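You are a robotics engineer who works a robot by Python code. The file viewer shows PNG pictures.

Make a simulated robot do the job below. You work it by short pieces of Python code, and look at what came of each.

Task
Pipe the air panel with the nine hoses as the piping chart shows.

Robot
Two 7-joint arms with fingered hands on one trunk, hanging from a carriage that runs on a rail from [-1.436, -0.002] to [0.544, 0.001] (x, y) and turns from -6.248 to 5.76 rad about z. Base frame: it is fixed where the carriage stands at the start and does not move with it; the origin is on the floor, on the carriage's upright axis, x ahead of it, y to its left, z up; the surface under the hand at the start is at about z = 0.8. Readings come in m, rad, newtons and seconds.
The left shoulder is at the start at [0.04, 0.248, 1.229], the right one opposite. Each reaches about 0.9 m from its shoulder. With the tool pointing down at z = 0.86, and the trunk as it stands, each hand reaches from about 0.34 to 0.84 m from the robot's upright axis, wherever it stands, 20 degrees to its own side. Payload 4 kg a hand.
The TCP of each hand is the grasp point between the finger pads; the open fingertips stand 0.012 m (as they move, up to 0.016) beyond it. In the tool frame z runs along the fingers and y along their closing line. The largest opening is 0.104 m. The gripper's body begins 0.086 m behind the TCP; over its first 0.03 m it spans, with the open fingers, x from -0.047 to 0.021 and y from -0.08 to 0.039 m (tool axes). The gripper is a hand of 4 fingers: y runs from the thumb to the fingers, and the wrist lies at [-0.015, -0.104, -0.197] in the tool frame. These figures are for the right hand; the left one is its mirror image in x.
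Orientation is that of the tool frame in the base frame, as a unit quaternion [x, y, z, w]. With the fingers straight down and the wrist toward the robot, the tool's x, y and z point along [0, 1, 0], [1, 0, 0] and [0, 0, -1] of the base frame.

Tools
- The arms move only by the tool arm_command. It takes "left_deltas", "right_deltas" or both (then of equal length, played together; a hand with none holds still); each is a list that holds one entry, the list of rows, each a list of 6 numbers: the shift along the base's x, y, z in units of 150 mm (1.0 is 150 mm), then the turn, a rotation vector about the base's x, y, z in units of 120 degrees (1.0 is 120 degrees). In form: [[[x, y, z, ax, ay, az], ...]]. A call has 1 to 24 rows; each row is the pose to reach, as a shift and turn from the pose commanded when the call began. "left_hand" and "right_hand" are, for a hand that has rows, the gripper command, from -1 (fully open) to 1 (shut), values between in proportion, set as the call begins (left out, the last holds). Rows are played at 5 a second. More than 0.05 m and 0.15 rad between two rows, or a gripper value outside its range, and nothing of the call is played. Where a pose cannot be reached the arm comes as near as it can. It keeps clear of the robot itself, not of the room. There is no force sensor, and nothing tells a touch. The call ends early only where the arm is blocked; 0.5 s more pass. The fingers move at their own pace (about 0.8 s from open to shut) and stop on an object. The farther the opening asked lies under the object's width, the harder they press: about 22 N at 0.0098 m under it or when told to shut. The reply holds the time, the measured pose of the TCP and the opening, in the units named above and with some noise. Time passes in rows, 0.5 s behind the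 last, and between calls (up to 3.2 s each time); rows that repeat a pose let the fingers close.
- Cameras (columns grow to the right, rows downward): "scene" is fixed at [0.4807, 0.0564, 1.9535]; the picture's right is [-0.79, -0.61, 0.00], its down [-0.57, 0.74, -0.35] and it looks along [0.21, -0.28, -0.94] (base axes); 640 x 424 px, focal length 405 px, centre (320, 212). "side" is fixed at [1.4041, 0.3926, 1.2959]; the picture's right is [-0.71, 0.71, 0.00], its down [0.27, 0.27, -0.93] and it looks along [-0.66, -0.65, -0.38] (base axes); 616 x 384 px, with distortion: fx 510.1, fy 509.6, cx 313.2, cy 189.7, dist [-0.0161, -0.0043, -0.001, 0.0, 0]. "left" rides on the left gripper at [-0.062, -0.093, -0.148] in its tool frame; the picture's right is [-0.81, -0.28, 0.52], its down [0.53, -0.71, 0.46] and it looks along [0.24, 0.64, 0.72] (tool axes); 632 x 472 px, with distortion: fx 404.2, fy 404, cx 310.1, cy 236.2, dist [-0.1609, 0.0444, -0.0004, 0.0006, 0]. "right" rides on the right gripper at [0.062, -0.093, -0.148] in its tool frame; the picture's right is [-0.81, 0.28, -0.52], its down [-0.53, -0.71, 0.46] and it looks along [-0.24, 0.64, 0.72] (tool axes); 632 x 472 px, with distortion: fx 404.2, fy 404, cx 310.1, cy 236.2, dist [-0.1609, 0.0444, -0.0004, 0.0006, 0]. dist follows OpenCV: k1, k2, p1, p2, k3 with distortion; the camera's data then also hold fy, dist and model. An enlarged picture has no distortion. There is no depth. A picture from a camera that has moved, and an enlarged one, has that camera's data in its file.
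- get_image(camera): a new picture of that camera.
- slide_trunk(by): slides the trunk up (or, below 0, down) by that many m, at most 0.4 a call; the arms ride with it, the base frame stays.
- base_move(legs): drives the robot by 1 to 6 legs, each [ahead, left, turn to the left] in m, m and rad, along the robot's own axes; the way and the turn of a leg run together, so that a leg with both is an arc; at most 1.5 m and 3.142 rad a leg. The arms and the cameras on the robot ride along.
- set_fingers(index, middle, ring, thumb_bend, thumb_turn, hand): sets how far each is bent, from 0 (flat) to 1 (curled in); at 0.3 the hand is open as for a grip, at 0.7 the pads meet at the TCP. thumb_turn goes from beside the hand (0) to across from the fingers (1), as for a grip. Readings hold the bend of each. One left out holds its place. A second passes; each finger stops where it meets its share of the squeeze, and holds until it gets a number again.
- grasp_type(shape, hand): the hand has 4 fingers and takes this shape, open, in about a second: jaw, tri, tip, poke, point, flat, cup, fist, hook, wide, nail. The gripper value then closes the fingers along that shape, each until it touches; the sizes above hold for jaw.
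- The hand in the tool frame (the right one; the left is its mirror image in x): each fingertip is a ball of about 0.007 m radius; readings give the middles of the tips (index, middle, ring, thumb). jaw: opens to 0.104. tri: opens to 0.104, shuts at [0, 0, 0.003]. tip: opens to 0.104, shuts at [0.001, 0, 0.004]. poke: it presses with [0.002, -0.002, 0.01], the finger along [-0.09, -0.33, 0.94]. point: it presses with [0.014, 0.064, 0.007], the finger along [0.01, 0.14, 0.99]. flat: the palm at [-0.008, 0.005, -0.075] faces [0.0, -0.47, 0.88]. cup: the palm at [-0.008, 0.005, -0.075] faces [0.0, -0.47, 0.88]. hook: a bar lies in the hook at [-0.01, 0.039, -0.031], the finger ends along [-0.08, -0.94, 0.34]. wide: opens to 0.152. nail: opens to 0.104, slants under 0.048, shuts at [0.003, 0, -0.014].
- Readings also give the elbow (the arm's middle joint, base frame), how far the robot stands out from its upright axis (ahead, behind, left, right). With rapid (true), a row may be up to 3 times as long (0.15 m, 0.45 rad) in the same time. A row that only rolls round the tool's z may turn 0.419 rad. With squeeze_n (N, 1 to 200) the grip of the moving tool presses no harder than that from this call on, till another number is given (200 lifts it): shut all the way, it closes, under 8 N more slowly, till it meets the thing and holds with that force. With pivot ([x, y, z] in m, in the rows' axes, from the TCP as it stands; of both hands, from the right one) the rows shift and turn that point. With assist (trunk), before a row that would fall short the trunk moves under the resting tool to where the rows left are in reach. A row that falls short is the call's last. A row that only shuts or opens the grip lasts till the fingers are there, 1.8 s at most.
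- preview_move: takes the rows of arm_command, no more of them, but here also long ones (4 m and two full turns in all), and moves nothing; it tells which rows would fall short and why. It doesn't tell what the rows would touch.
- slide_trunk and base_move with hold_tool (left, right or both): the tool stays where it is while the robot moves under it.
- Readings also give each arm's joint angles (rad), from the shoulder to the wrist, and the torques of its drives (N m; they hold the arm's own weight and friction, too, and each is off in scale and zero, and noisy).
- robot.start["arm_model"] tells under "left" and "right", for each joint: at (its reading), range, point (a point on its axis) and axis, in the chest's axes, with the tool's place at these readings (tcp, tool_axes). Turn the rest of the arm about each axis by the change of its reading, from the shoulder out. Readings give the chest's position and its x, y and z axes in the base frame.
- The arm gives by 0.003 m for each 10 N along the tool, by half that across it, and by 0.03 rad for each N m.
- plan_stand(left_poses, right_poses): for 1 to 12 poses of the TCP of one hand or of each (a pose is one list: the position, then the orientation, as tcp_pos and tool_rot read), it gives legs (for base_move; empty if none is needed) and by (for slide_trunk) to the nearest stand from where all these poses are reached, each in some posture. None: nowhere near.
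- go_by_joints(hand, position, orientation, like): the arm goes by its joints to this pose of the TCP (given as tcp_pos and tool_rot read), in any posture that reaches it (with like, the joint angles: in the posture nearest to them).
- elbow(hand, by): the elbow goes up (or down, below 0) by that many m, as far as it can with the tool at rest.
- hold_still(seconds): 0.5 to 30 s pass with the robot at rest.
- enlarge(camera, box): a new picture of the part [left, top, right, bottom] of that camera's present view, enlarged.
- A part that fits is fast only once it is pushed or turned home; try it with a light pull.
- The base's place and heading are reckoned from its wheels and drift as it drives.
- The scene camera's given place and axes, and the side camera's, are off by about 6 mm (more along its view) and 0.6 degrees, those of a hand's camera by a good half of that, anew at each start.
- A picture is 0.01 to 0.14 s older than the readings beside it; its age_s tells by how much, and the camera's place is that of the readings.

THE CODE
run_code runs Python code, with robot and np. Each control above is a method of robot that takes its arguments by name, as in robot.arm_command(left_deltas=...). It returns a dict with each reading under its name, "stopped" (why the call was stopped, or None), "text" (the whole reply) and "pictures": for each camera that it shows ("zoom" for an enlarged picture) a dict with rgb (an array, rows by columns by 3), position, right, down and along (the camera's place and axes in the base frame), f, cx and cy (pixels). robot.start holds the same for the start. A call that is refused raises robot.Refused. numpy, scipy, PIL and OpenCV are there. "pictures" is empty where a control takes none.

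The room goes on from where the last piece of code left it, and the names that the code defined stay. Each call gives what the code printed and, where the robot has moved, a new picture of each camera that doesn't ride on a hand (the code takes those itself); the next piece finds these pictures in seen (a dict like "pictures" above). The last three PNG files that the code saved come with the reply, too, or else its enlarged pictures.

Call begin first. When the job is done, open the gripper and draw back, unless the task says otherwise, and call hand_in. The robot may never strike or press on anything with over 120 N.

Request:
begin()

```text
The code runs in /workdir/runs/start0.
time: 0.0
left_tcp_pos: [0.4947, -0.0111, 1.0484]
left_tool_rot: [0.707, 0.707, 0.0, -0.001]
left_opening: 0.104
left_shape: jaw
left_bend: [0.3, 0.3, 0.3, 0.3, 0.97]
left_fingertips: [[-0.006, 0.0579, 0.0023], [0.0114, 0.0595, 0.0042], [0.0274, 0.0599, 0.0002], [0.0, -0.0588, 0.0023]]
left_joint angles: [0.611, -0.131, -0.635, 1.963, -0.14, -2.009, 0.576]
left_joint torques: [13.32, -3.16, 3.63, 6.75, -0.45, 0.43, 0.05]
left_elbow: [0.2436, 0.188, 0.981]
right_tcp_pos: [0.4181, -0.3384, 1.1182]
right_tool_rot: [0.707, 0.707, 0.0, -0.001]
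right_opening: 0.1035
right_shape: jaw
right_bend: [0.3, 0.3, 0.3, 0.3, 0.97]
right_fingertips: [[0.0055, 0.058, 0.003], [-0.0112, 0.0589, 0.0047], [-0.0276, 0.0595, -0.0004], [0.0002, -0.059, 0.0021]]
right_joint angles: [0.093, 1.323, 0.295, 2.395, 1.229, -1.546, 0.724]
right_joint torques: [7.7, 10.82, 6.83, 0.59, -0.24, 0.59, 0.04]
right_elbow: [0.0741, -0.5649, 1.1614]
trunk travel left (down, up): [-0.351, 0.412]
robot x, y, heading: [0.0001, 0.0047, -0.001]
stands out: [0.571, 0.094, 0.312, 0.643]
chest position: [-0.0005, -0.0007, 1.2299]
chest axes: [[1.0, 0.0, 0.0], [0.0, 1.0, 0.0], [0.0, 0.0, 1.0]]
at 0 s; pictures: scene, side
```

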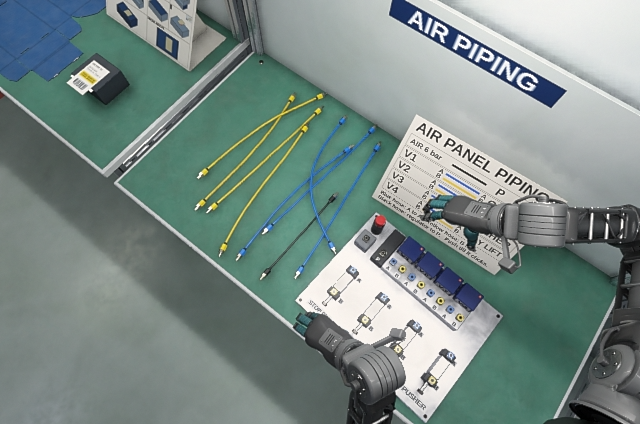

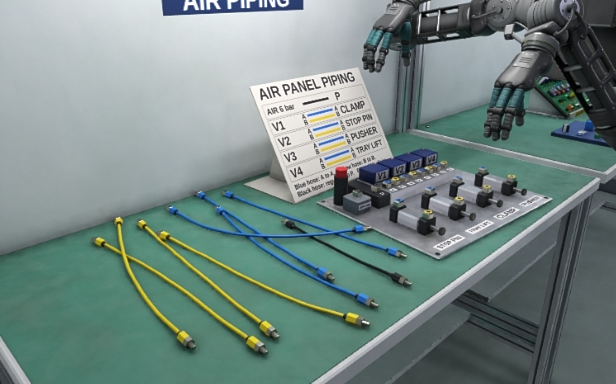

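```python
from PIL import Image
import json
print(robot.start.keys())
print(robot.start['arm_model'])
def save(p,name):
    Image.fromarray(p['rgb'].astype(np.uint8)).save(name)
r=robot.enlarge(camera='side',box=[240,60,400,210]); save(r['pictures']['zoom'],'a.png')
print({k:v for k,v in r['pictures']['zoom'].items() if k!='rgb'}, r['pictures']['zoom']['rgb'].shape)
r=robot.enlarge(camera='side',box=[320,140,560,270]); save(r['pictures']['zoom'],'b.png')
r=robot.enlarge(camera='scene',box=[290,200,510,424]); save(r['pictures']['zoom'],'c.png')
print(r['text'])
```

```text
dict_keys(['stopped', 'text', 'time', 'left_tcp_pos', 'left_tool_rot', 'left_opening', 'left_shape', 'left_bend', 'left_fingertips', 'left_joint angles', 'left_joint torques', 'left_elbow', 'right_tcp_pos', 'right_tool_rot', 'right_opening', 'right_shape', 'right_bend', 'right_fingertips', 'right_joint angles', 'right_joint torques', 'right_elbow', 'trunk travel left (down, up)', 'robot x, y, heading', 'stands out', 'chest position', 'chest axes', 'pictures', 'arm_model'])
{'left': {'at': [0.61017, -0.13142, -0.6346, 1.96332, -0.14015, -2.00922, 0.57578], 'range': [[-1.15192, 2.96706], [-0.40143, 2.56563], [-2.56563, 2.56563], [0.03491, 2.51327], [-2.86234, 2.86234], [-2.00713, 2.00713], [-3.00197, 3.00197]], 'point': [[0.04, 0.1765, 0.0], [0.04, 0.2483, 0.0], [0.0953, 0.2355, -0.0791], [0.2433, 0.1877, -0.2475], [0.3062, 0.1216, -0.1748], [0.3902, 0.0038, 0.0154], [0.4232, 0.0038, -0.0285]], 'axis': [[0.0, -1.0, 0.0], [0.8195, 0.0, 0.573], [-0.5681, 0.131, 0.8125], [-0.5463, -0.7983, -0.2533], [-0.3514, 0.493, -0.7959], [-0.4348, -0.8388, -0.3276], [-0.6016, -0.0002, 0.7988]], 'slides': [False, False, False, False, False, False, False], 'tcp': [0.4945, -0.0112, -0.1819], 'tool_axes': [[-0.0002, 1.0, 0.0001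], [1.0, 0.0002, -0.0003], [-0.0003, 0.0001, -1.0]]}, 'right': {'at': [0.09285, 1.32279, 0.29461, 2.39459, 1.22958, -1.54549, 0.72414], 'range': [[-1.15192, 2.96706], [-0.40143, 2.56563], [-2.56563, 2.56563], [0.03491, 2.51327], [-2.86234, 2.86234], [-2.00713, 2.00713], [-3.00197, 3.00197]], 'point': [[0.04, -0.1765, 0.0], [0.04, -0.2483, 0.0], [0.0422, -0.3426, -0.0238], [0.0759, -0.565, -0.0679], [0.1662, -0.5123, -0.0163], [0.3127, -0.3539, 0.0865], [0.3458, -0.3539, 0.0425]], 'axis': [[0.0, -1.0, 0.0], [-0.9957, 0.0, -0.0928], [0.0228, -0.9694, -0.2444], [-0.3752, -0.2349, 0.8967], [0.6129, 0.6629, 0.4301], [0.5297, -0.7486, 0.3988], [0.6016, 0.0001, -0.7988]], 'slides': [False, False, False, False, False, False, False], 'tcp': [0.4171, -0.3389, -0.1108], 'tool_axes': [[-0.0006, 1.0, -0.0003], [1.0, 0.0006, -0.0003], [-0.0003, -0.0003, -1.0]]}}
{'position': array([1.4041, 0.3926, 1.2959]), 'right': array([-0.7057,  0.7085,  0.    ]), 'down': array([ 0.2671,  0.2661, -0.9262]), 'along': array([-0.6562, -0.6536, -0.377 ]), 'f': 1306.5, 'cx': 290.4, 'cy': 332.8, 'age_s': 0.043} (385, 616, 3)
1.89 times; it has an f, cx and cy of its own
at 0 s; pictures: a.png, b.png, c.png
```

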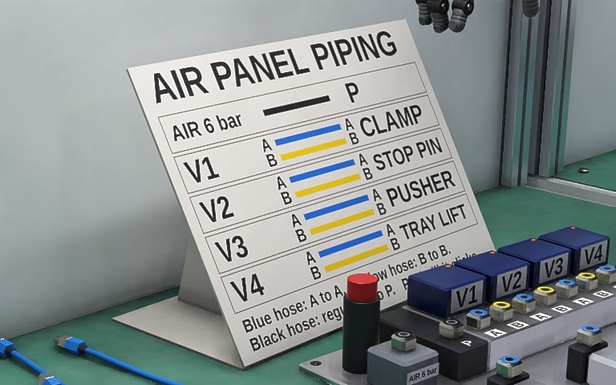

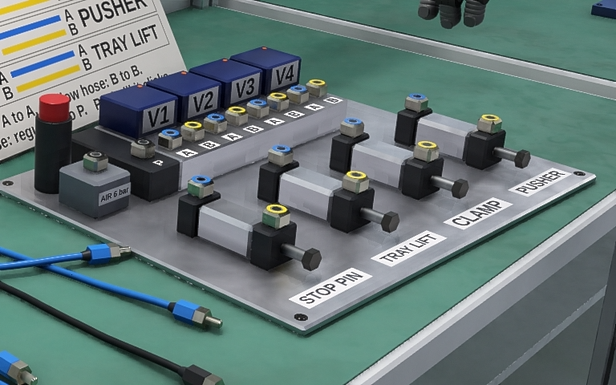

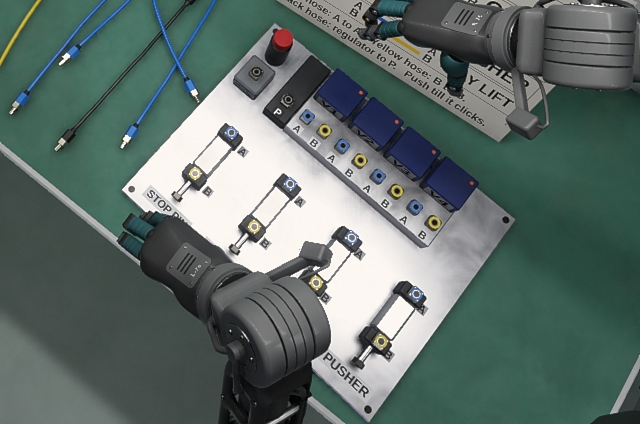

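```python
r=robot.enlarge(camera='scene',box=[170,70,410,300]); save(r['pictures']['zoom'],'a.png'); Z1=r['pictures']['zoom']
r=robot.get_image(camera='left'); save(r['pictures']['left'],'b.png'); print({k:v for k,v in r['pictures']['left'].items() if k!='rgb'})
r=robot.get_image(camera='right'); save(r['pictures']['right'],'c.png'); print({k:v for k,v in r['pictures']['right'].items() if k!='rgb'})
S0=robot.start['pictures']
print({k:v for k,v in S0['scene'].items() if k!='rgb'})
print({k:v for k,v in S0['side'].items() if k!='rgb'})
import cv2
def ray(p,u,v):
    fx=p['f']; fy=p.get('fy',fx)
    if 'dist' in p and p['dist'] is not None:
        K=np.array([[fx,0,p['cx']],[0,fy,p['cy']],[0,0,1.]])
        x,y=cv2.undistortPointsIter(np.array([[[u,v]]],float),K,np.array(p['dist'],float),None,None,(3,100,1e-9))[0,0]
    else:
        x,y=(u-p['cx'])/fx,(v-p['cy'])/fy
    d=np.array(p['along'])+x*np.array(p['right'])+y*np.array(p['down'])
    return np.array(p['position'],float),d/np.linalg.norm(d)
def onz(p,u,v,z):
    o,d=ray(p,u,v); return o+d*(z-o[2])/d[2]
def proj(p,X):
    X=np.atleast_2d(np.array(X,float))-np.array(p['position'])
    z=X@np.array(p['along']); x=X@np.array(p['right'])/z; y=X@np.array(p['down'])/z
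    if 'dist' in p and p['dist'] is not None:
        k1,k2,p1,p2,k3=p['dist']; r2=x*x+y*y; k=1+k1*r2+k2*r2*r2+k3*r2**3
        x,y=x*k+2*p1*x*y+p2*(r2+2*x*x), y*k+p1*(r2+2*y*y)+2*p2*x*y
    return np.squeeze(np.stack([p['cx']+p['f']*x,p['cy']+p.get('fy',p['f'])*y],-1))
def tri(obs):
    A=np.zeros((3,3));b=np.zeros(3);R=[]
    for p,u,v in obs:
        o,d=ray(p,u,v);M=np.eye(3)-np.outer(d,d);A+=M;b+=M@o;R.append((o,M))
    X=np.linalg.solve(A,b)
    return X,[round(float(np.linalg.norm(M@(X-o))),4) for o,M in R]
np.set_printoptions(precision=4,suppress=True)
for uv in [(115,182),(260,55),(615,282),(555,420),(297,300),(377,211),(502,316),(425,423),(200,178),(320,95),(220,255),(262,280),(335,196)]:
    print(uv,onz(S0['scene'],*uv,0.8))
```

```text
{'position': array([ 0.4022, -0.0733,  1.195 ]), 'right': array([-0.2759, -0.8104, -0.5169]), 'down': array([-0.7131,  0.5331, -0.4552]), 'along': array([ 0.6444,  0.243 , -0.725 ]), 'f': 404.2, 'cx': 310.1, 'cy': 236.2, 'fy': 404.0, 'dist': array([-0.1609,  0.0444, -0.0004,  0.0006,  0.    ]), 'model': 'radial', 'age_s': 0.031}
{'position': array([ 0.3228, -0.2762,  1.2659]), 'right': array([ 0.2756, -0.8102,  0.5172]), 'down': array([-0.7136, -0.533 , -0.4547]), 'along': array([ 0.6441, -0.2438, -0.7251]), 'f': 404.2, 'cx': 310.1, 'cy': 236.2, 'fy': 404.0, 'dist': array([-0.1609,  0.0444, -0.0004,  0.0006,  0.    ]), 'model': 'radial', 'age_s': 0.03}
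{'position': array([0.4807, 0.0564, 1.9535]), 'right': array([-0.7949, -0.6068,  0.    ]), 'down': array([-0.5679,  0.7439, -0.3523]), 'along': array([ 0.2138, -0.28  , -0.9359]), 'f': 405.0, 'cx': 320.0, 'cy': 212.0, 'age_s': 0.026}
{'position': array([1.4041, 0.3926, 1.2959]), 'right': array([-0.7057,  0.7085,  0.    ]), 'down': array([ 0.2671,  0.2661, -0.9262]), 'along': array([-0.6562, -0.6536, -0.377 ]), 'f': 510.1, 'cx': 313.2, 'cy': 189.7, 'fy': 509.6, 'dist': array([-0.0161, -0.0043, -0.001 ,  0.    ,  0.    ]), 'model': 'radial', 'age_s': 0.043}
(115, 182) [1.3152 0.021  0.8   ]
(260, 55) [ 1.2769 -0.6341  0.8   ]
(615, 282) [-0.0555 -0.6303  0.8   ]
(555, 420) [-0.0761 -0.2019  0.8   ]
(297, 300) [ 0.6351 -0.0392  0.8   ]
(377, 211) [ 0.6082 -0.3966  0.8   ]
(502, 316) [ 0.1556 -0.3501  0.8   ]
(425, 423) [0.1838 0.0051 0.8   ]
(200, 178) [ 1.1132 -0.1506  0.8   ]
(320, 95) [ 1.0032 -0.628   0.8   ]
(220, 255) [ 0.8952 -0.0043  0.8   ]
(262, 280) [ 0.75   -0.0227  0.8   ]
(335, 196) [ 0.7394 -0.3588  0.8   ]
at 0 s; pictures: a.png, b.png, c.png
```

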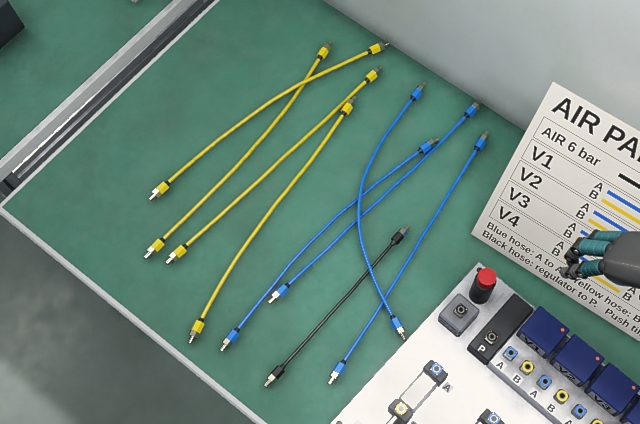

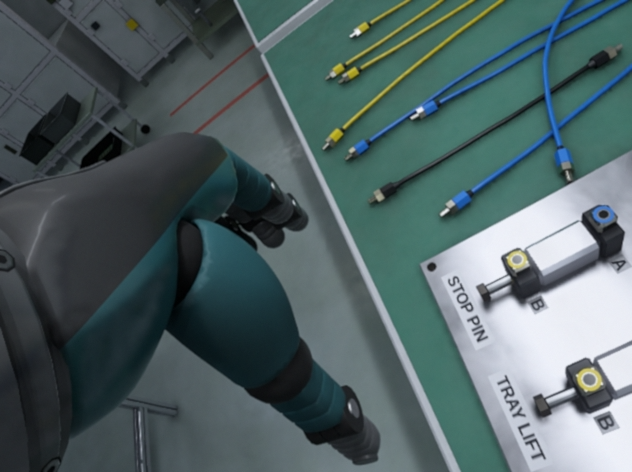

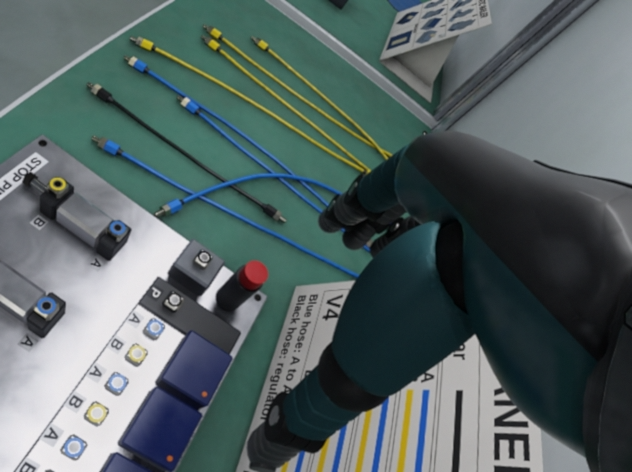

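```python
L0=robot.get_image(camera='left')['pictures']['left']; R0=robot.get_image(camera='right')['pictures']['right']
r=robot.enlarge(camera='left',box=[350,130,490,235]); save(r['pictures']['zoom'],'a.png'); print(r['text'])
r=robot.enlarge(camera='side',box=[330,270,430,335]); save(r['pictures']['zoom'],'b.png')
r=robot.enlarge(camera='right',box=[80,220,280,370]); save(r['pictures']['zoom'],'c.png')
```

```text
4.27 times; it has an f, cx and cy of its own
at 0 s; pictures: a.png, b.png, c.png
```

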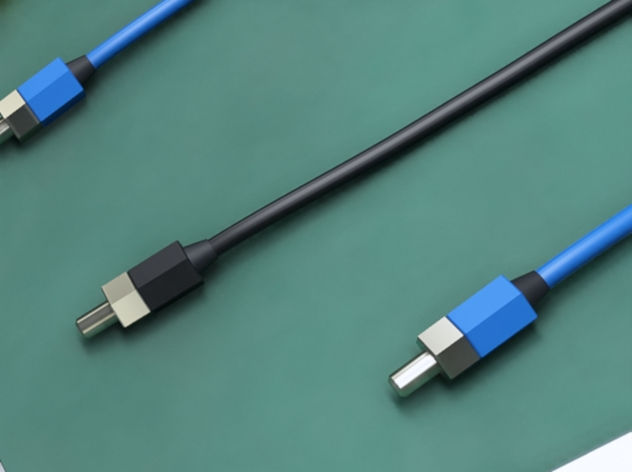

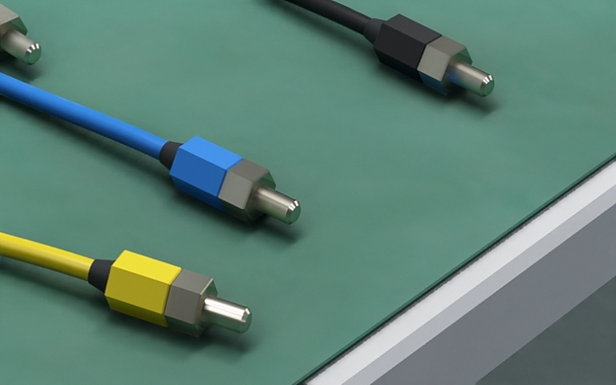

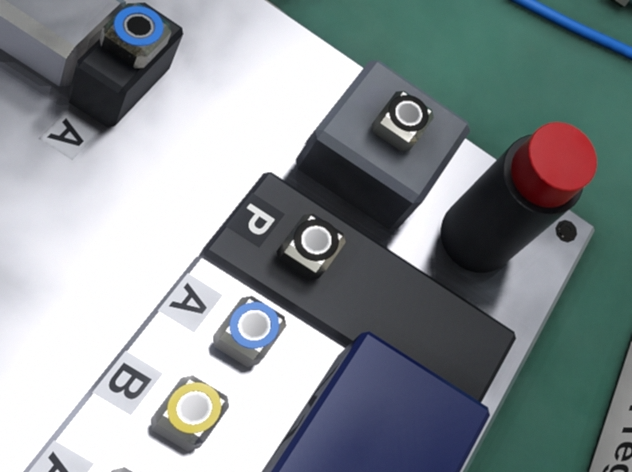

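```python
import time, os
print(os.getcwd(), os.cpu_count())
from scipy.spatial.transform import Rotation as Rot, Slerp
sc=S0['scene']; sd=S0['side']
Zs=robot.enlarge(camera='scene',box=[290,200,510,424])['pictures']['zoom']
Zd=robot.enlarge(camera='side',box=[320,140,560,270])['pictures']['zoom']
pts={'REG':((256,72),(96,158)),'P':((287,100),(142,146)),'V1A':((307,117),(170,133)),'V1B':((325,131),(193,125)),'V2A':((343,146),(215,118)),'V2B':((361,160),(237,110)),
'V3A':((379,176),(258,103)),'V3B':((397,191),(278,96)),'V4A':((415,207),(298,89)),'V4B':((434,223),(317,83)),
'SA':((231,132),(201,180)),'SB':((194,174),(276,210)),'TA':((290,184),(280,150)),'TB':((254,227),(356,175)),'CA':((351,237),(352,122)),'CB':((315,283),(426,144)),'PA':((415,294),(416,97)),'PB':((381,342),(490,118)),'red':((283,39),(55,100))}
P0={}
for k,(a,b) in pts.items():
    X,e=tri([(Zs,*a),(Zd,*b)]);P0[k]=X;print(k,X,e)
print(tri([(Zs,132,189),(Zd,301,317)]),tri([(Zs,368,409),(Zd,578,173)]))
print(robot.preview_move.__doc__)
```

```text
/workdir/runs/start0 2
REG [ 0.5795 -0.2877  0.8578] [0.0003, 0.0003]
P [ 0.5193 -0.2825  0.8532] [0.0007, 0.0007]
V1A [ 0.4818 -0.2787  0.8565] [0.0013, 0.0013]
V1B [ 0.4492 -0.2769  0.8562] [0.0009, 0.0009]
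V2A [ 0.4165 -0.2748  0.8551] [0.001, 0.001]
V2B [ 0.3847 -0.2724  0.8558] [0.0003, 0.0003]
V3A [ 0.3523 -0.2693  0.8554] [0.0008, 0.0008]
V3B [ 0.3209 -0.2667  0.8555] [0.0008, 0.0008]
V4A [ 0.2894 -0.2631  0.8559] [0.001, 0.001]
V4B [ 0.2569 -0.2607  0.8549] [0.0012, 0.0012]
SA [ 0.5562 -0.1913  0.8589] [0.0002, 0.0002]
SB [ 0.5632 -0.1113  0.8588] [0.0009, 0.0009]
TA [ 0.4468 -0.1828  0.857 ] [0.0009, 0.0009]
TB [ 0.4532 -0.1031  0.8586] [0.0008, 0.0008]
CA [ 0.3388 -0.1735  0.8574] [0.0006, 0.0006]
CB [ 0.3457 -0.0937  0.8592] [0.0017, 0.0017]
PA [ 0.2304 -0.164   0.8573] [0.0016, 0.0016]
PB [ 0.2352 -0.0851  0.8572] [0.0016, 0.0016]
red [ 0.574  -0.3414  0.8969] [0.0005, 0.0005]
(array([ 0.6257, -0.0448,  0.8125]), [0.0002, 0.0002]) (array([ 0.1946, -0.0098,  0.8105]), [0.0017, 0.0017])
None
at 0 s; pictures: 013_zoom.png, 014_zoom.png
```

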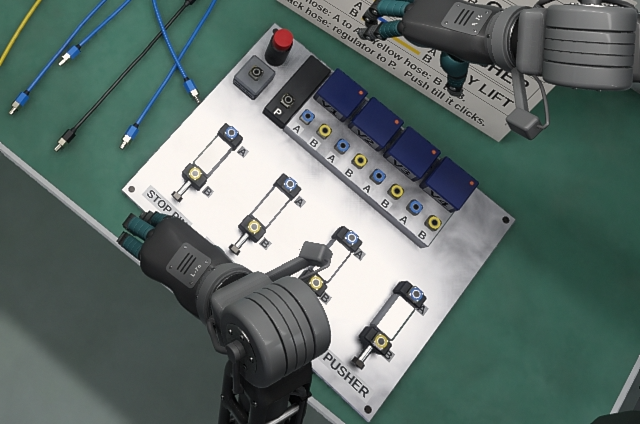

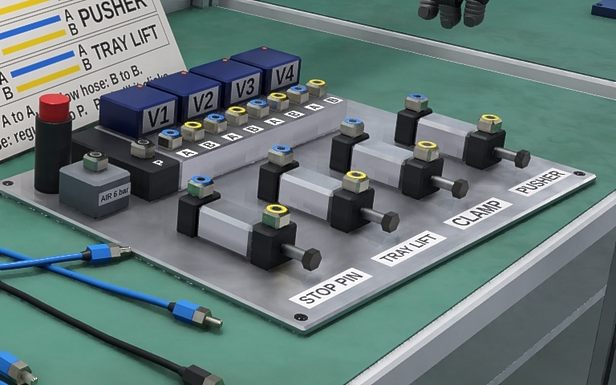

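```python
lib = r'''
import numpy as np, cv2, pickle
from PIL import Image, ImageDraw
from scipy.spatial.transform import Rotation as Rot, Slerp
from scipy.optimize import least_squares
def Rq(q): return Rot.from_quat(q).as_matrix()
def Rv(v): return Rot.from_rotvec(np.array(v,float)).as_matrix()
def rv(R): return Rot.from_matrix(R).as_rotvec()
def qR(R): return Rot.from_matrix(R).as_quat()
def unit(v): v=np.array(v,float); return v/np.linalg.norm(v)
def Rz(a): return Rv([0,0,np.radians(a)])
def Ry(a): return Rv([0,np.radians(a),0])
def Rx(a): return Rv([np.radians(a),0,0])
'''
exec(lib)
ST={'last':robot.start}
CMD={}
def upd(r):
    if 'left_tcp_pos' in r: ST['last']=r
    return r
def meas(h,r=None):
    r=r or ST['last']; return np.array(r[h+'_tcp_pos'],float),Rq(r[h+'_tool_rot'])
def sync(h=None):
    for k in ([h] if h else ['left','right']): CMD[k]=meas(k)
sync()
def rows_for(h,way,step=0.04,astep=0.13):
    p0,R0=CMD[h]; out=[]; p,R=p0,R0
    for (q,Q) in way:
        q=np.array(q,float); w=rv(Q@R.T)
        n=max(1,int(np.ceil(max(np.linalg.norm(q-p)/step,np.linalg.norm(w)/astep)-1e-9)))
        for i in range(1,n+1): out.append((p+(q-p)*i/n,Rv(w*i/n)@R))
        p,R=q,Q
    return out
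def enc(h,poses):
    p0,R0=CMD[h]
    return [[*map(float,(p-p0)/0.15),*map(float,rv(R@R0.T)/np.radians(120))] for p,R in poses]
def play(h,poses,grip=None,quiet=False,**kw):
    r=None
    for i in range(0,len(poses),24):
        ch=poses[i:i+24]; a={h+'_deltas':[enc(h,ch)]}
        if grip is not None and i==0: a[h+'_hand']=float(grip)
        r=upd(robot.arm_command(**a,**kw)); CMD[h]=ch[-1]
        p,R=meas(h); e=np.linalg.norm(p-ch[-1][0]); ea=np.linalg.norm(rv(R@ch[-1][1].T))
        if r['stopped'] or e>0.012 or ea>0.08:
            print('!!',h,'stopped:',r['stopped'],'err',round(e,4),round(ea,3)); print(r['text'][-500:]); sync(h); r['bad']=True; return r
    r['bad']=False
    return r
def mv(h,p=None,R=None,step=0.04,astep=0.13,grip=None,**kw):
    p=CMD[h][0] if p is None else np.array(p,float); R=CMD[h][1] if R is None else R
    return play(h,rows_for(h,[(p,R)],step,astep),grip,**kw)
def pic(c):
    r=upd(robot.get_image(camera=c)); p=r['pictures'][c]; 
    if c in('left','right'): p['tool']=meas(c); p['cam']=c
    return p
def zoom(c,box):
    r=upd(robot.enlarge(camera=c,box=[int(round(b)) for b in box])); p=r['pictures']['zoom']; p['cam']=c
    if c in('left','right'): p['tool']=meas(c)
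    return p
r=robot.get_image(camera='left'); print(r.keys()); print(r['text'])
for s in ['tri','tip']:
    r=upd(robot.grasp_type(shape=s,hand='right')); print(s,r['right_bend'],r['right_fingertips'],r['right_opening'])
    r=mv('right',grip=0.7); r=upd(robot.hold_still(seconds=0.5)); print(s,r['right_bend'],r['right_fingertips'],r['right_opening'])
    save(zoom('side',[330,0,450,90]),s+'.png')
save(pic('right'),'c.png')
print(r['text'])
```

```text
dict_keys(['stopped', 'text', 'taken', 'pictures'])
taken
tri [0.31, 0.3, 0.92, 0.3, 0.97] [[0.0077, 0.0572, 0.003], [-0.0093, 0.059, 0.0039], [-0.0245, -0.007, -0.0503], [0.0002, -0.059, 0.0021]] 0.1022
tri [0.64, 0.64, 0.95, 0.64, 1.0] [[0.0091, 0.015, 0.0037], [-0.0091, 0.0152, 0.0038], [-0.0257, -0.0075, -0.0551], [-0.0004, -0.0158, 0.0027]] 0.0143
tip [0.31, 0.92, 0.95, 0.35, 0.98] [[0.0016, 0.0578, 0.0027], [-0.009, -0.0035, -0.0447], [-0.0257, -0.0075, -0.0551], [-0.0004, -0.0579, 0.0021]] 0.0978
tip [0.64, 0.93, 0.95, 0.65, 1.0] [[0.0016, 0.0139, 0.003], [-0.0097, -0.0051, -0.047], [-0.0243, -0.007, -0.0563], [0.0001, -0.015, 0.003]] 0.0147
time: 6.8
left_tcp_pos: [0.4947, -0.0111, 1.0484]
left_tool_rot: [0.707, 0.707, 0.0, -0.001]
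left_opening: 0.104
left_shape: jaw
left_bend: [0.3, 0.3, 0.3, 0.3, 0.97]
left_fingertips: [[-0.006, 0.0579, 0.0023], [0.0114, 0.0595, 0.0042], [0.0274, 0.0599, 0.0002], [0.0, -0.0588, 0.0023]]
left_joint angles: [0.611, -0.131, -0.635, 1.963, -0.14, -2.009, 0.576]
left_joint torques: [13.42, -3.58, 3.61, 6.72, -0.36, 0.46, 0.07]
left_elbow: [0.2436, 0.188, 0.981]
right_tcp_pos: [0.4181, -0.3384, 1.1181]
right_tool_rot: [0.707, 0.707, 0.0, -0.001]
right_opening: 0.0147
right_shape: tip
right_bend: [0.64, 0.93, 0.95, 0.65, 1.0]
right_fingertips: [[0.0016, 0.0139, 0.003], [-0.0097, -0.0051, -0.047], [-0.0243, -0.007, -0.0563], [0.0001, -0.015, 0.003]]
right_joint angles: [0.093, 1.323, 0.295, 2.395, 1.229, -1.546, 0.724]
right_joint torques: [7.43, 10.51, 6.89, 0.66, -0.29, 0.47, 0.05]
right_elbow: [0.0741, -0.5649, 1.1614]
trunk travel left (down, up): [-0.351, 0.412]
robot x, y, heading: [0.0001, 0.0047, -0.001]
stands out: [0.571, 0.094, 0.312, 0.643]
chest position: [-0.0005, -0.0007, 1.2299]
chest axes: [[1.0, 0.0, 0.0], [0.0, 1.0, 0.0], [0.0, 0.0, 1.0]]
at 7 s; pictures: scene, side, tri.png, tip.png, c.png
```

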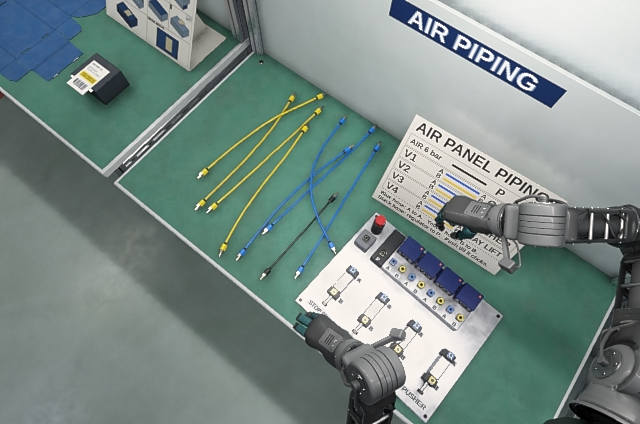

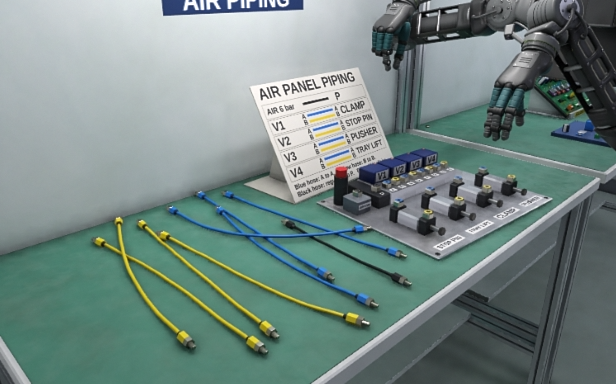

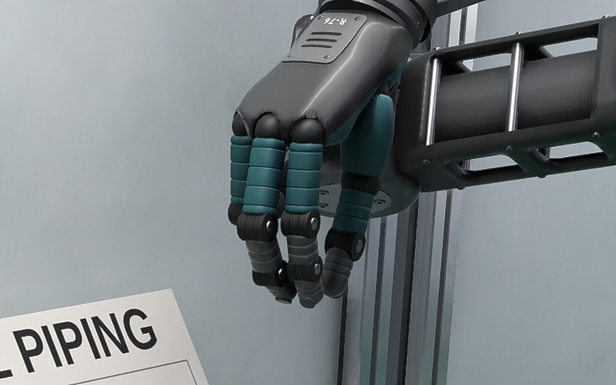

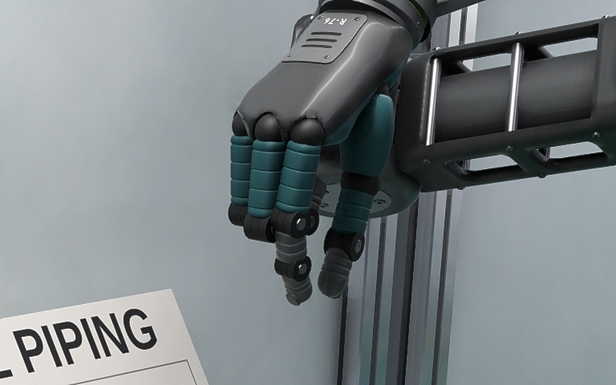

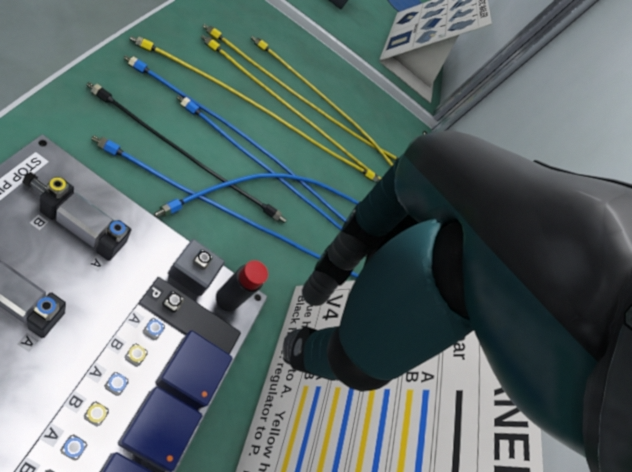

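```python
AM={h:{k:np.array(v) for k,v in robot.start['arm_model'][h].items()} for h in ('left','right')}
def rodr(a,t):
    K=np.array([[0,-a[2],a[1]],[a[2],0,-a[0]],[-a[1],a[0],0]]); return np.eye(3)+np.sin(t)*K+(1-np.cos(t))*K@K
for h in AM: AM[h]['axis']=AM[h]['axis']/np.linalg.norm(AM[h]['axis'],axis=1)[:,None]
def fk(h,q,full=False):
    m=AM[h]; R=np.eye(3); t=np.zeros(3); P=[];A=[]
    for i in range(7):
        a=m['axis'][i]; c=m['point'][i]; P.append(R@c+t); A.append(R@a)
        Q=rodr(a,q[i]-m['at'][i]); t=t+R@(c-Q@c); R=R@Q
    p=R@m['tcp']+t; T=R@m['tool_axes'].T
    return (p,T,np.array(P),np.array(A)) if full else (p,T)
def chest(r=None):
    r=r or ST['last']; return np.array(r['chest position']),np.array(r['chest axes']).T
def ik(h,p,R,q0,ch=None,iters=60,margin=0.03,mid=0.0):
    c,C=ch or chest(); p=C.T@(np.array(p)-c); R=C.T@R
    lo=AM[h]['range'][:,0]+margin; hi=AM[h]['range'][:,1]-margin
    q=np.clip(np.array(q0,float),lo,hi)
    for it in range(iters):
        x,T,P,A=fk(h,q,True); e=np.r_[p-x,0.25*cv2.Rodrigues(R@T.T)[0].ravel()]
        if np.linalg.norm(e)<2e-4: break
        J=np.vstack([np.cross(A,x-P).T,0.25*A.T]); n=np.linalg.norm(e); 
        if n>0.1: e=e*0.1/n
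        act=np.ones(7,bool)
        for k in range(3):
            Ja=J*act; dq=Ja.T@np.linalg.solve(Ja@Ja.T+2e-4*np.eye(6),e)
            bad=((q<=lo+1e-9)&(dq<0))|((q>=hi-1e-9)&(dq>0))
            if not bad.any(): break
            act&=~bad
        q=np.clip(q+dq,lo,hi)
    x,T=fk(h,q); err=np.linalg.norm(np.r_[p-x,0.25*cv2.Rodrigues(R@T.T)[0].ravel()])
    return q,err
for h in AM:
    q=ST['last'][h+'_joint angles']; p,T=fk(h,q); print(h,p+chest()[0],meas(h)[0])
    x,T,P,A=fk(h,AM[h]['at'],True); print((P-x)@T); print(A@T)
    print(np.linalg.norm(P[3]-P[1]),np.linalg.norm(P[5]-P[3]))
RD=np.array([[0,1,0],[1,0,0],[0,0,-1.]]).T
print(robot.preview_move(right_deltas=[enc('right',[(np.array([0.45,-0.2,1.0]),RD)])]))
```

```text
left [ 0.4942 -0.0119  1.0482] [ 0.4947 -0.0111  1.0484]
[[ 0.1878 -0.4545 -0.1817]
 [ 0.2596 -0.4545 -0.1817]
 [ 0.2468 -0.3992 -0.1027]
 [ 0.1989 -0.2511  0.0657]
 [ 0.1328 -0.1883 -0.007 ]
 [ 0.015  -0.1044 -0.1973]
 [ 0.015  -0.0713 -0.1534]]
[[-1.     -0.0002 -0.0001]
 [-0.0001  0.8194 -0.5733]
 [ 0.1312 -0.5683 -0.8123]
 [-0.7983 -0.5464  0.2534]
 [ 0.493  -0.3511  0.7961]
 [-0.8388 -0.4349  0.3277]
 [ 0.     -0.6018 -0.7986]]
0.32597469226920056 0.35286715630673254
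right [ 0.4166 -0.3397  1.1193] [ 0.4181 -0.3384  1.1181]
[[ 0.1626 -0.377  -0.1107]
 [ 0.0908 -0.3771 -0.1107]
 [-0.0035 -0.3749 -0.0869]
 [-0.2259 -0.3413 -0.0427]
 [-0.1733 -0.251  -0.0944]
 [-0.015  -0.1045 -0.1973]
 [-0.015  -0.0714 -0.1533]]
[[-1.     -0.0006  0.0003]
 [ 0.0006 -0.9957  0.0931]
 [-0.9693  0.0223  0.2447]
 [-0.2349 -0.3756 -0.8965]
 [ 0.6624  0.6131 -0.4305]
 [-0.749   0.5291 -0.3987]
 [-0.      0.6018  0.7986]]
0.32588051491305825 0.35281271235600337
{'stopped': None, 'text': 'every row is in reach\nright fingertips at the last pose, as now bent (base frame): [[0.463, -0.199, 0.996], [0.445, -0.209, 1.047], [0.442, -0.225, 1.056], [0.434, -0.2, 0.997]]', 'every row is in reach': '', 'right fingertips at the last pose, as now bent (base frame)': [[0.463, -0.199, 0.996], [0.445, -0.209, 1.047], [0.442, -0.225, 1.056], [0.434, -0.2, 0.997]], 'pictures': {}}
at 7 s; pictures: scene, side
```

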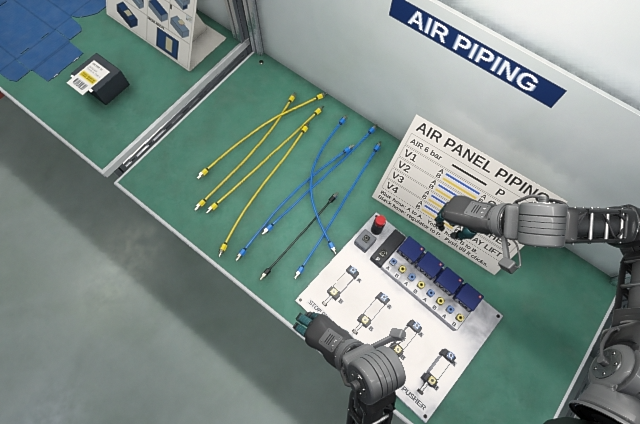

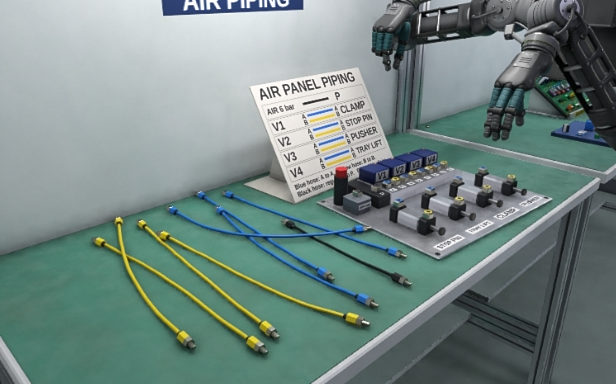

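```python
print('sign',tri([(sc,389,15),(sd,163,15)]),tri([(sc,551,108),(sd,303,9)]))
def st(hs=('left','right')):
    r=ST['last']
    for h in hs: print(h,r[h+'_tcp_pos'],'q',r[h+'_joint angles'],'elb',r[h+'_elbow'],'open',r[h+'_opening'])
    print('base',r['robot x, y, heading'],'chest',r['chest position'],'out',r['stands out'],'t',r['time'])
mv('left',[0.58,0.15,1.08],RD); st()
mv('right',[0.46,-0.28,1.08],RD); st()
r=upd(robot.elbow(hand='right',by=-0.08)); st()
save(pic('right'),'c.png')
```

```text
sign (array([ 0.8157, -0.6475,  1.2317]), [0.0003, 0.0003]) (array([ 0.4009, -0.644 ,  1.2298]), [0.0009, 0.0009])
left [0.5789, 0.1521, 1.0774] q [0.801, 0.318, -0.457, 1.897, 0.372, -1.88, 0.548] elb [0.2842, 0.3345, 1.0334] open 0.104
right [0.418, -0.3387, 1.1181] q [0.091, 1.321, 0.295, 2.395, 1.227, -1.546, 0.724] elb [0.0741, -0.5649, 1.1614] open 0.0147
base [0.0001, 0.0047, -0.001] chest [-0.0003, 0.0004, 1.2293] out [0.655, 0.094, 0.408, 0.644] t 8.4
left [0.5787, 0.1518, 1.0773] q [0.808, 0.326, -0.466, 1.897, 0.382, -1.88, 0.559] elb [0.2851, 0.3374, 1.0341] open 0.104
right [0.4591, -0.2799, 1.0811] q [0.627, 1.136, -0.377, 2.339, 0.991, -1.613, 0.836] elb [0.1501, -0.5375, 1.127] open 0.0147
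base [0.0001, 0.0047, -0.001] chest [-0.0014, -0.0007, 1.229] out [0.655, 0.094, 0.411, 0.619] t 9.7
left [0.5794, 0.1521, 1.0778] q [0.806, 0.326, -0.466, 1.897, 0.38, -1.878, 0.559] elb [0.2833, 0.3394, 1.0332] open 0.104
right [0.4594, -0.2786, 1.0803] q [0.478, 0.834, -0.147, 2.339, 0.812, -1.836, 0.653] elb [0.1668, -0.4871, 1.0473] open 0.0147
base [0.0001, 0.0047, -0.001] chest [0.0004, -0.0, 1.23] out [0.655, 0.094, 0.412, 0.567] t 10.7
at 11 s; pictures: scene, side, c.png
```

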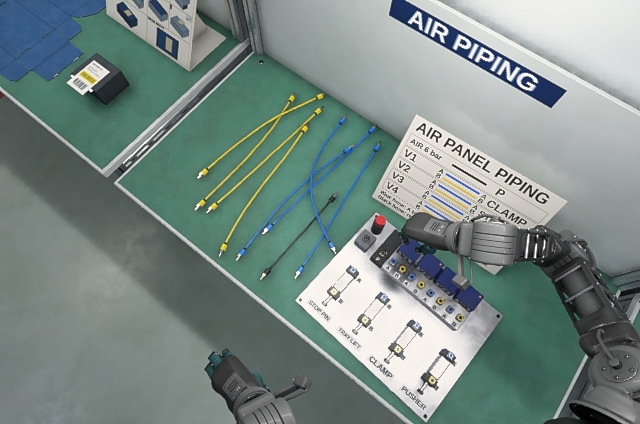

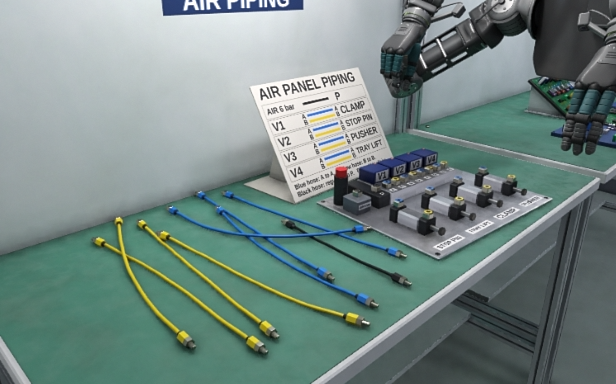

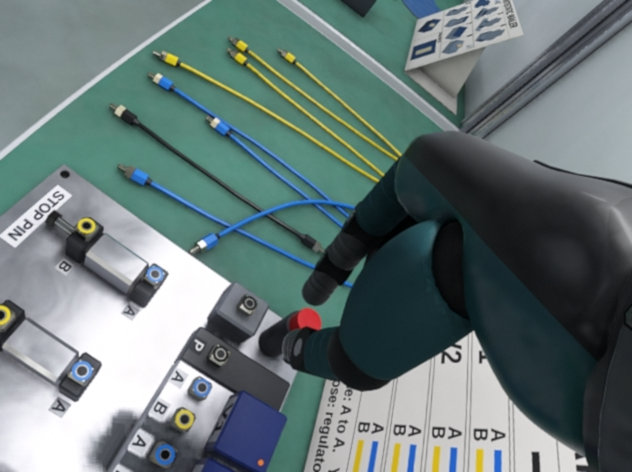

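```python
r=upd(robot.slide_trunk(by=0.15)); sync(); st()
CAL={'left':[],'right':[]}
def prev(h,p,R):
    t=robot.preview_move(**{h+'_deltas':[enc(h,rows_for(h,[(p,R)],0.1,0.3))]})['text']; return t
poses=[([0.44,-0.25,1.05],RD),([0.36,-0.25,1.05],Ry(10)@RD),([0.42,-0.22,1.02],Rz(30)@RD),([0.34,-0.2,1.03],Rz(55)@Ry(5)@RD),([0.40,-0.22,1.0],Rz(20)@Rx(-20)@RD),([0.48,-0.25,0.99],Rz(10)@Ry(10)@RD)]
for p,R in poses:
    t=prev('right',p,R)
    if not t.startswith('every row'): print(t); continue
    r=mv('right',p,R); st(['right'])
    robot.hold_still(seconds=0.5)
    CAL['right'].append(pic('right'))
def sheet(ims,name,cols=3,scale=1.0):
    ims=[np.asarray(i['rgb'] if isinstance(i,dict) else i).astype(np.uint8) for i in ims]
    ims=[cv2.resize(i,None,fx=scale,fy=scale,interpolation=cv2.INTER_AREA) if scale!=1 else i for i in ims]
    H=max(i.shape[0] for i in ims);W=max(i.shape[1] for i in ims); rows=(len(ims)+cols-1)//cols
    out=np.zeros((rows*H,min(cols,len(ims))*W,3),np.uint8)
    for k,i in enumerate(ims): out[k//cols*H:k//cols*H+i.shape[0],k%cols*W:k%cols*W+i.shape[1]]=i
    Image.fromarray(out).save(name)
sheet(CAL['right'],'a.png',3,0.7)
```

```text
left [0.5786, 0.1521, 1.2286] q [0.805, 0.323, -0.463, 1.897, 0.377, -1.878, 0.555] elb [0.2856, 0.3398, 1.184] open 0.104
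right [0.459, -0.2792, 1.2311] q [0.476, 0.831, -0.145, 2.339, 0.806, -1.84, 0.648] elb [0.1678, -0.4878, 1.1955] open 0.0147
base [0.0001, 0.0047, -0.001] chest [0.0001, -0.0002, 1.3798] out [0.655, 0.094, 0.411, 0.567] t 13.1
right [0.4396, -0.2506, 1.0496] q [0.031, 0.871, -0.323, 2.33, 0.429, -1.393, 0.756] elb [0.0757, -0.4901, 1.1643] open 0.0147
base [0.0001, 0.0047, -0.001] chest [0.0002, -0.0004, 1.3796] out [0.655, 0.094, 0.41, 0.572] t 14.6
right [0.3595, -0.2511, 1.051] q [-0.115, 0.953, -0.232, 2.489, 0.56, -1.531, 0.817] elb [0.0479, -0.5084, 1.1806] open 0.0147
base [0.0001, 0.0047, -0.001] chest [0.0001, -0.0004, 1.3795] out [0.655, 0.094, 0.41, 0.59] t 15.9
right [0.4205, -0.2204, 1.0205] q [-0.007, 0.972, -0.358, 2.276, 0.724, -1.086, 0.271] elb [0.0673, -0.5103, 1.1846] open 0.0147
base [0.0001, 0.0047, -0.001] chest [0.0002, -0.0003, 1.3795] out [0.655, 0.094, 0.41, 0.593] t 17.9
right [0.3414, -0.1997, 1.0301] q [-0.035, 1.15, -0.394, 2.41, 1.009, -1.058, -0.066] elb [0.0636, -0.5375, 1.2348] open 0.0147
base [0.0001, 0.0047, -0.001] chest [0.0001, -0.0003, 1.3795] out [0.655, 0.094, 0.41, 0.62] t 19.6
right [0.401, -0.2189, 1.0007] q [-0.037, 0.81, -0.567, 2.372, 0.044, -1.367, 0.452] elb [0.0602, -0.4728, 1.1462] open 0.0147
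base [0.0001, 0.0047, -0.001] chest [0.0001, -0.0005, 1.3796] out [0.655, 0.094, 0.41, 0.551] t 21.8
right [0.48, -0.2505, 0.9883] q [0.182, 0.693, -0.375, 2.005, 0.559, -1.398, 0.391] elb [0.118, -0.4455, 1.1316] open 0.0147
base [0.0001, 0.0047, -0.001] chest [-0.0002, -0.0003, 1.3795] out [0.655, 0.094, 0.41, 0.529] t 23.6
at 24 s; pictures: scene, side, a.png
```

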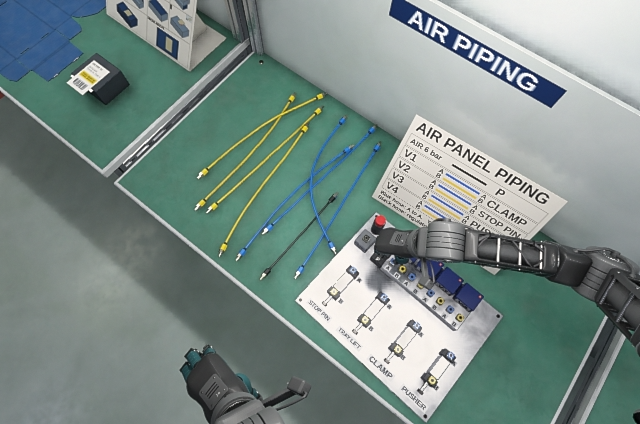

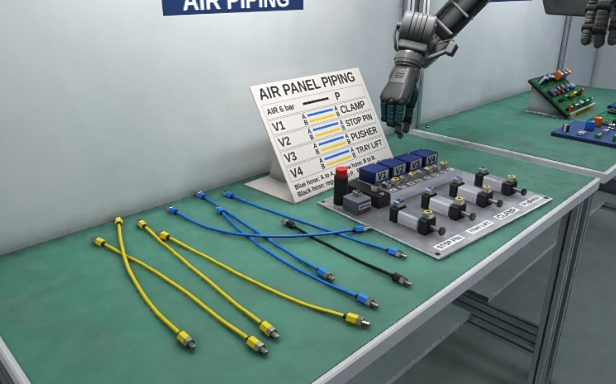

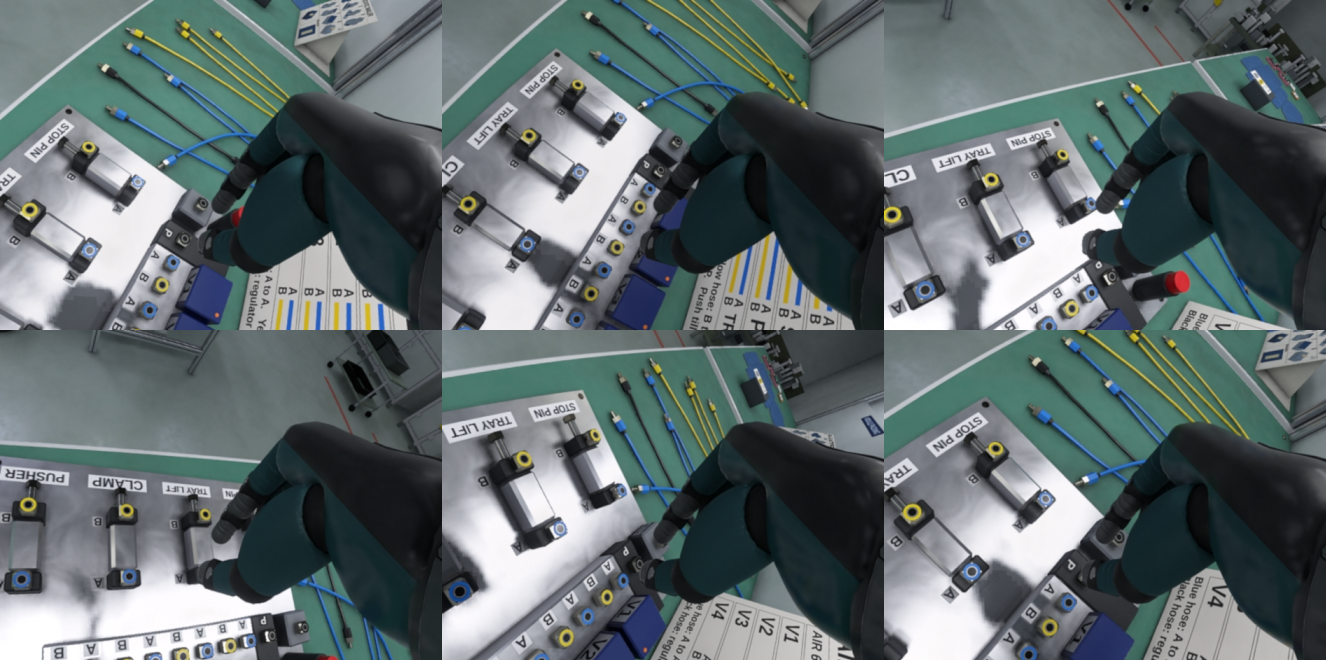

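```python
def patch(p,C,half=0.02,res=0.0002,ex=(1,0,0),ey=(0,-1,0)):
    n=int(round(half/res)); g=np.arange(-n,n+1)*res; U,V=np.meshgrid(g,g)
    X=np.array(C)+U.reshape(-1,1)*np.array(ex)+V.reshape(-1,1)*np.array(ey)
    uv=proj(p,X).reshape(2*n+1,2*n+1,2).astype(np.float32)
    return cv2.remap(p['rgb'].astype(np.uint8),uv[...,0],uv[...,1],cv2.INTER_CUBIC,borderValue=0)
def inview(p,X,m=12):
    d=np.array(X)-p['position']; z=d@p['along']
    if z<0.03 or np.linalg.norm(d)/z>1.55: return False
    u,v=proj(p,X); H,W=p['rgb'].shape[:2]; return m<u<W-m and m<v<H-m
def colmap(im,c):
    f=im.astype(np.float32); R,G,B=f[...,0],f[...,1],f[...,2]
    if c=='A': return np.clip((B-R-15)/45,0,1)*np.clip((G-R-3)/15,0,1)
    return np.clip((np.minimum(R,G)-B-15)/45,0,1)
RIN,ROUT=0.0048,0.0078
def ring(p,C,c,search=0.009,res=0.0002):
    half=search+0.011; im=patch(p,C,half,res); m=colmap(im,c)
    n=int(round(0.0105/res)); g=np.arange(-n,n+1)*res; rr=np.hypot(*np.meshgrid(g,g))
    T=(np.clip((rr-RIN)/0.0006+.5,0,1)*np.clip((ROUT-rr)/0.0006+.5,0,1)).astype(np.float32)
    s=cv2.matchTemplate(m,T,cv2.TM_CCOEFF_NORMED); s[~np.isfinite(s)]=0
    j,i=np.unravel_index(np.argmax(s),s.shape); sc_=float(s[j,i])
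    if 0<j<s.shape[0]-1 and 0<i<s.shape[1]-1:
        di=0.5*(s[j,i-1]-s[j,i+1])/(s[j,i-1]-2*s[j,i]+s[j,i+1]-1e-12); dj=0.5*(s[j-1,i]-s[j+1,i])/(s[j-1,i]-2*s[j,i]+s[j+1,i]-1e-12)
    else: return None,0,im
    k=(s.shape[0]-1)/2; X=np.array(C)+np.array([(i+di-k)*res,-(j+dj-k)*res,0])
    im=im.copy(); c0=(im.shape[0]-1)/2
    for rad in (RIN,ROUT): cv2.circle(im,(int(round((c0+i+di-k)*16)),int(round((c0+j+dj-k)*16))),int(rad/res*16),(255,0,0),1,cv2.LINE_AA,4)
    return X,sc_,im
RINGS=[k for k in P0 if k[-1] in 'AB']
ims=[]
for p in CAL['right'][:6:2]+CAL['right'][5:]:
    for k in RINGS:
        if inview(p,P0[k]):
            X,s,im=ring(p,P0[k],k[-1]); 
            if X is not None:
                cv2.putText(im,'%s %.2f'%(k,s),(2,14),0,0.5,(255,0,255),1); ims.append(im); print(k,round(s,2),(X-P0[k])[:2]*1000)
sheet(ims,'a.png',8,0.8)
```

```text
V1A 0.19 [-4.7177 -7.9068]
V1B 0.2 [-4.1433 -6.9562]
V2A 0.19 [-4.3172 -6.7234]
SA 0.21 [-5.3034 -5.728 ]
SB 0.18 [-6.6395 -6.6664]
TA 0.2 [-4.7465 -5.7413]
TB 0.19 [-5.5471 -6.351 ]
V1A 0.2 [-3.9902 -7.8178]
V1B 0.19 [-3.3225 -6.9114]
V2A 0.2 [-2.9627 -7.1669]
SA 0.24 [-3.4354 -7.6783]
SB 0.18 [-5.9356 -6.537 ]
TA 0.2 [-3.7412 -5.543 ]
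TB 0.19 [-5.1906 -6.216 ]
CA 0.2 [-5.9778 -6.7908]
CB 0.19 [-7.2809 -7.2892]
V1A 0.18 [-6.1527 -7.1523]
V1B 0.19 [-5.1186 -6.514 ]
V2A 0.19 [-4.7926 -6.609 ]
V2B 0.19 [-5.1818 -5.9587]
SB 0.18 [-7.5396 -5.9356]
TA 0.2 [-5.438  -5.0239]
TB 0.19 [-6.9709 -5.1556]
CA 0.2 [-7.8451 -5.8582]
V1A 0.19 [-4.455 -7.238]
V1B 0.2 [-3.9612 -6.3482]
V2A 0.19 [-4.4942 -6.2868]
SA 0.21 [-4.9282 -4.7442]
SB 0.19 [-6.2569 -5.4534]
TA 0.21 [-4.6815 -5.2611]
TB 0.2 [-5.461  -5.4665]
at 24 s; pictures: a.png
```

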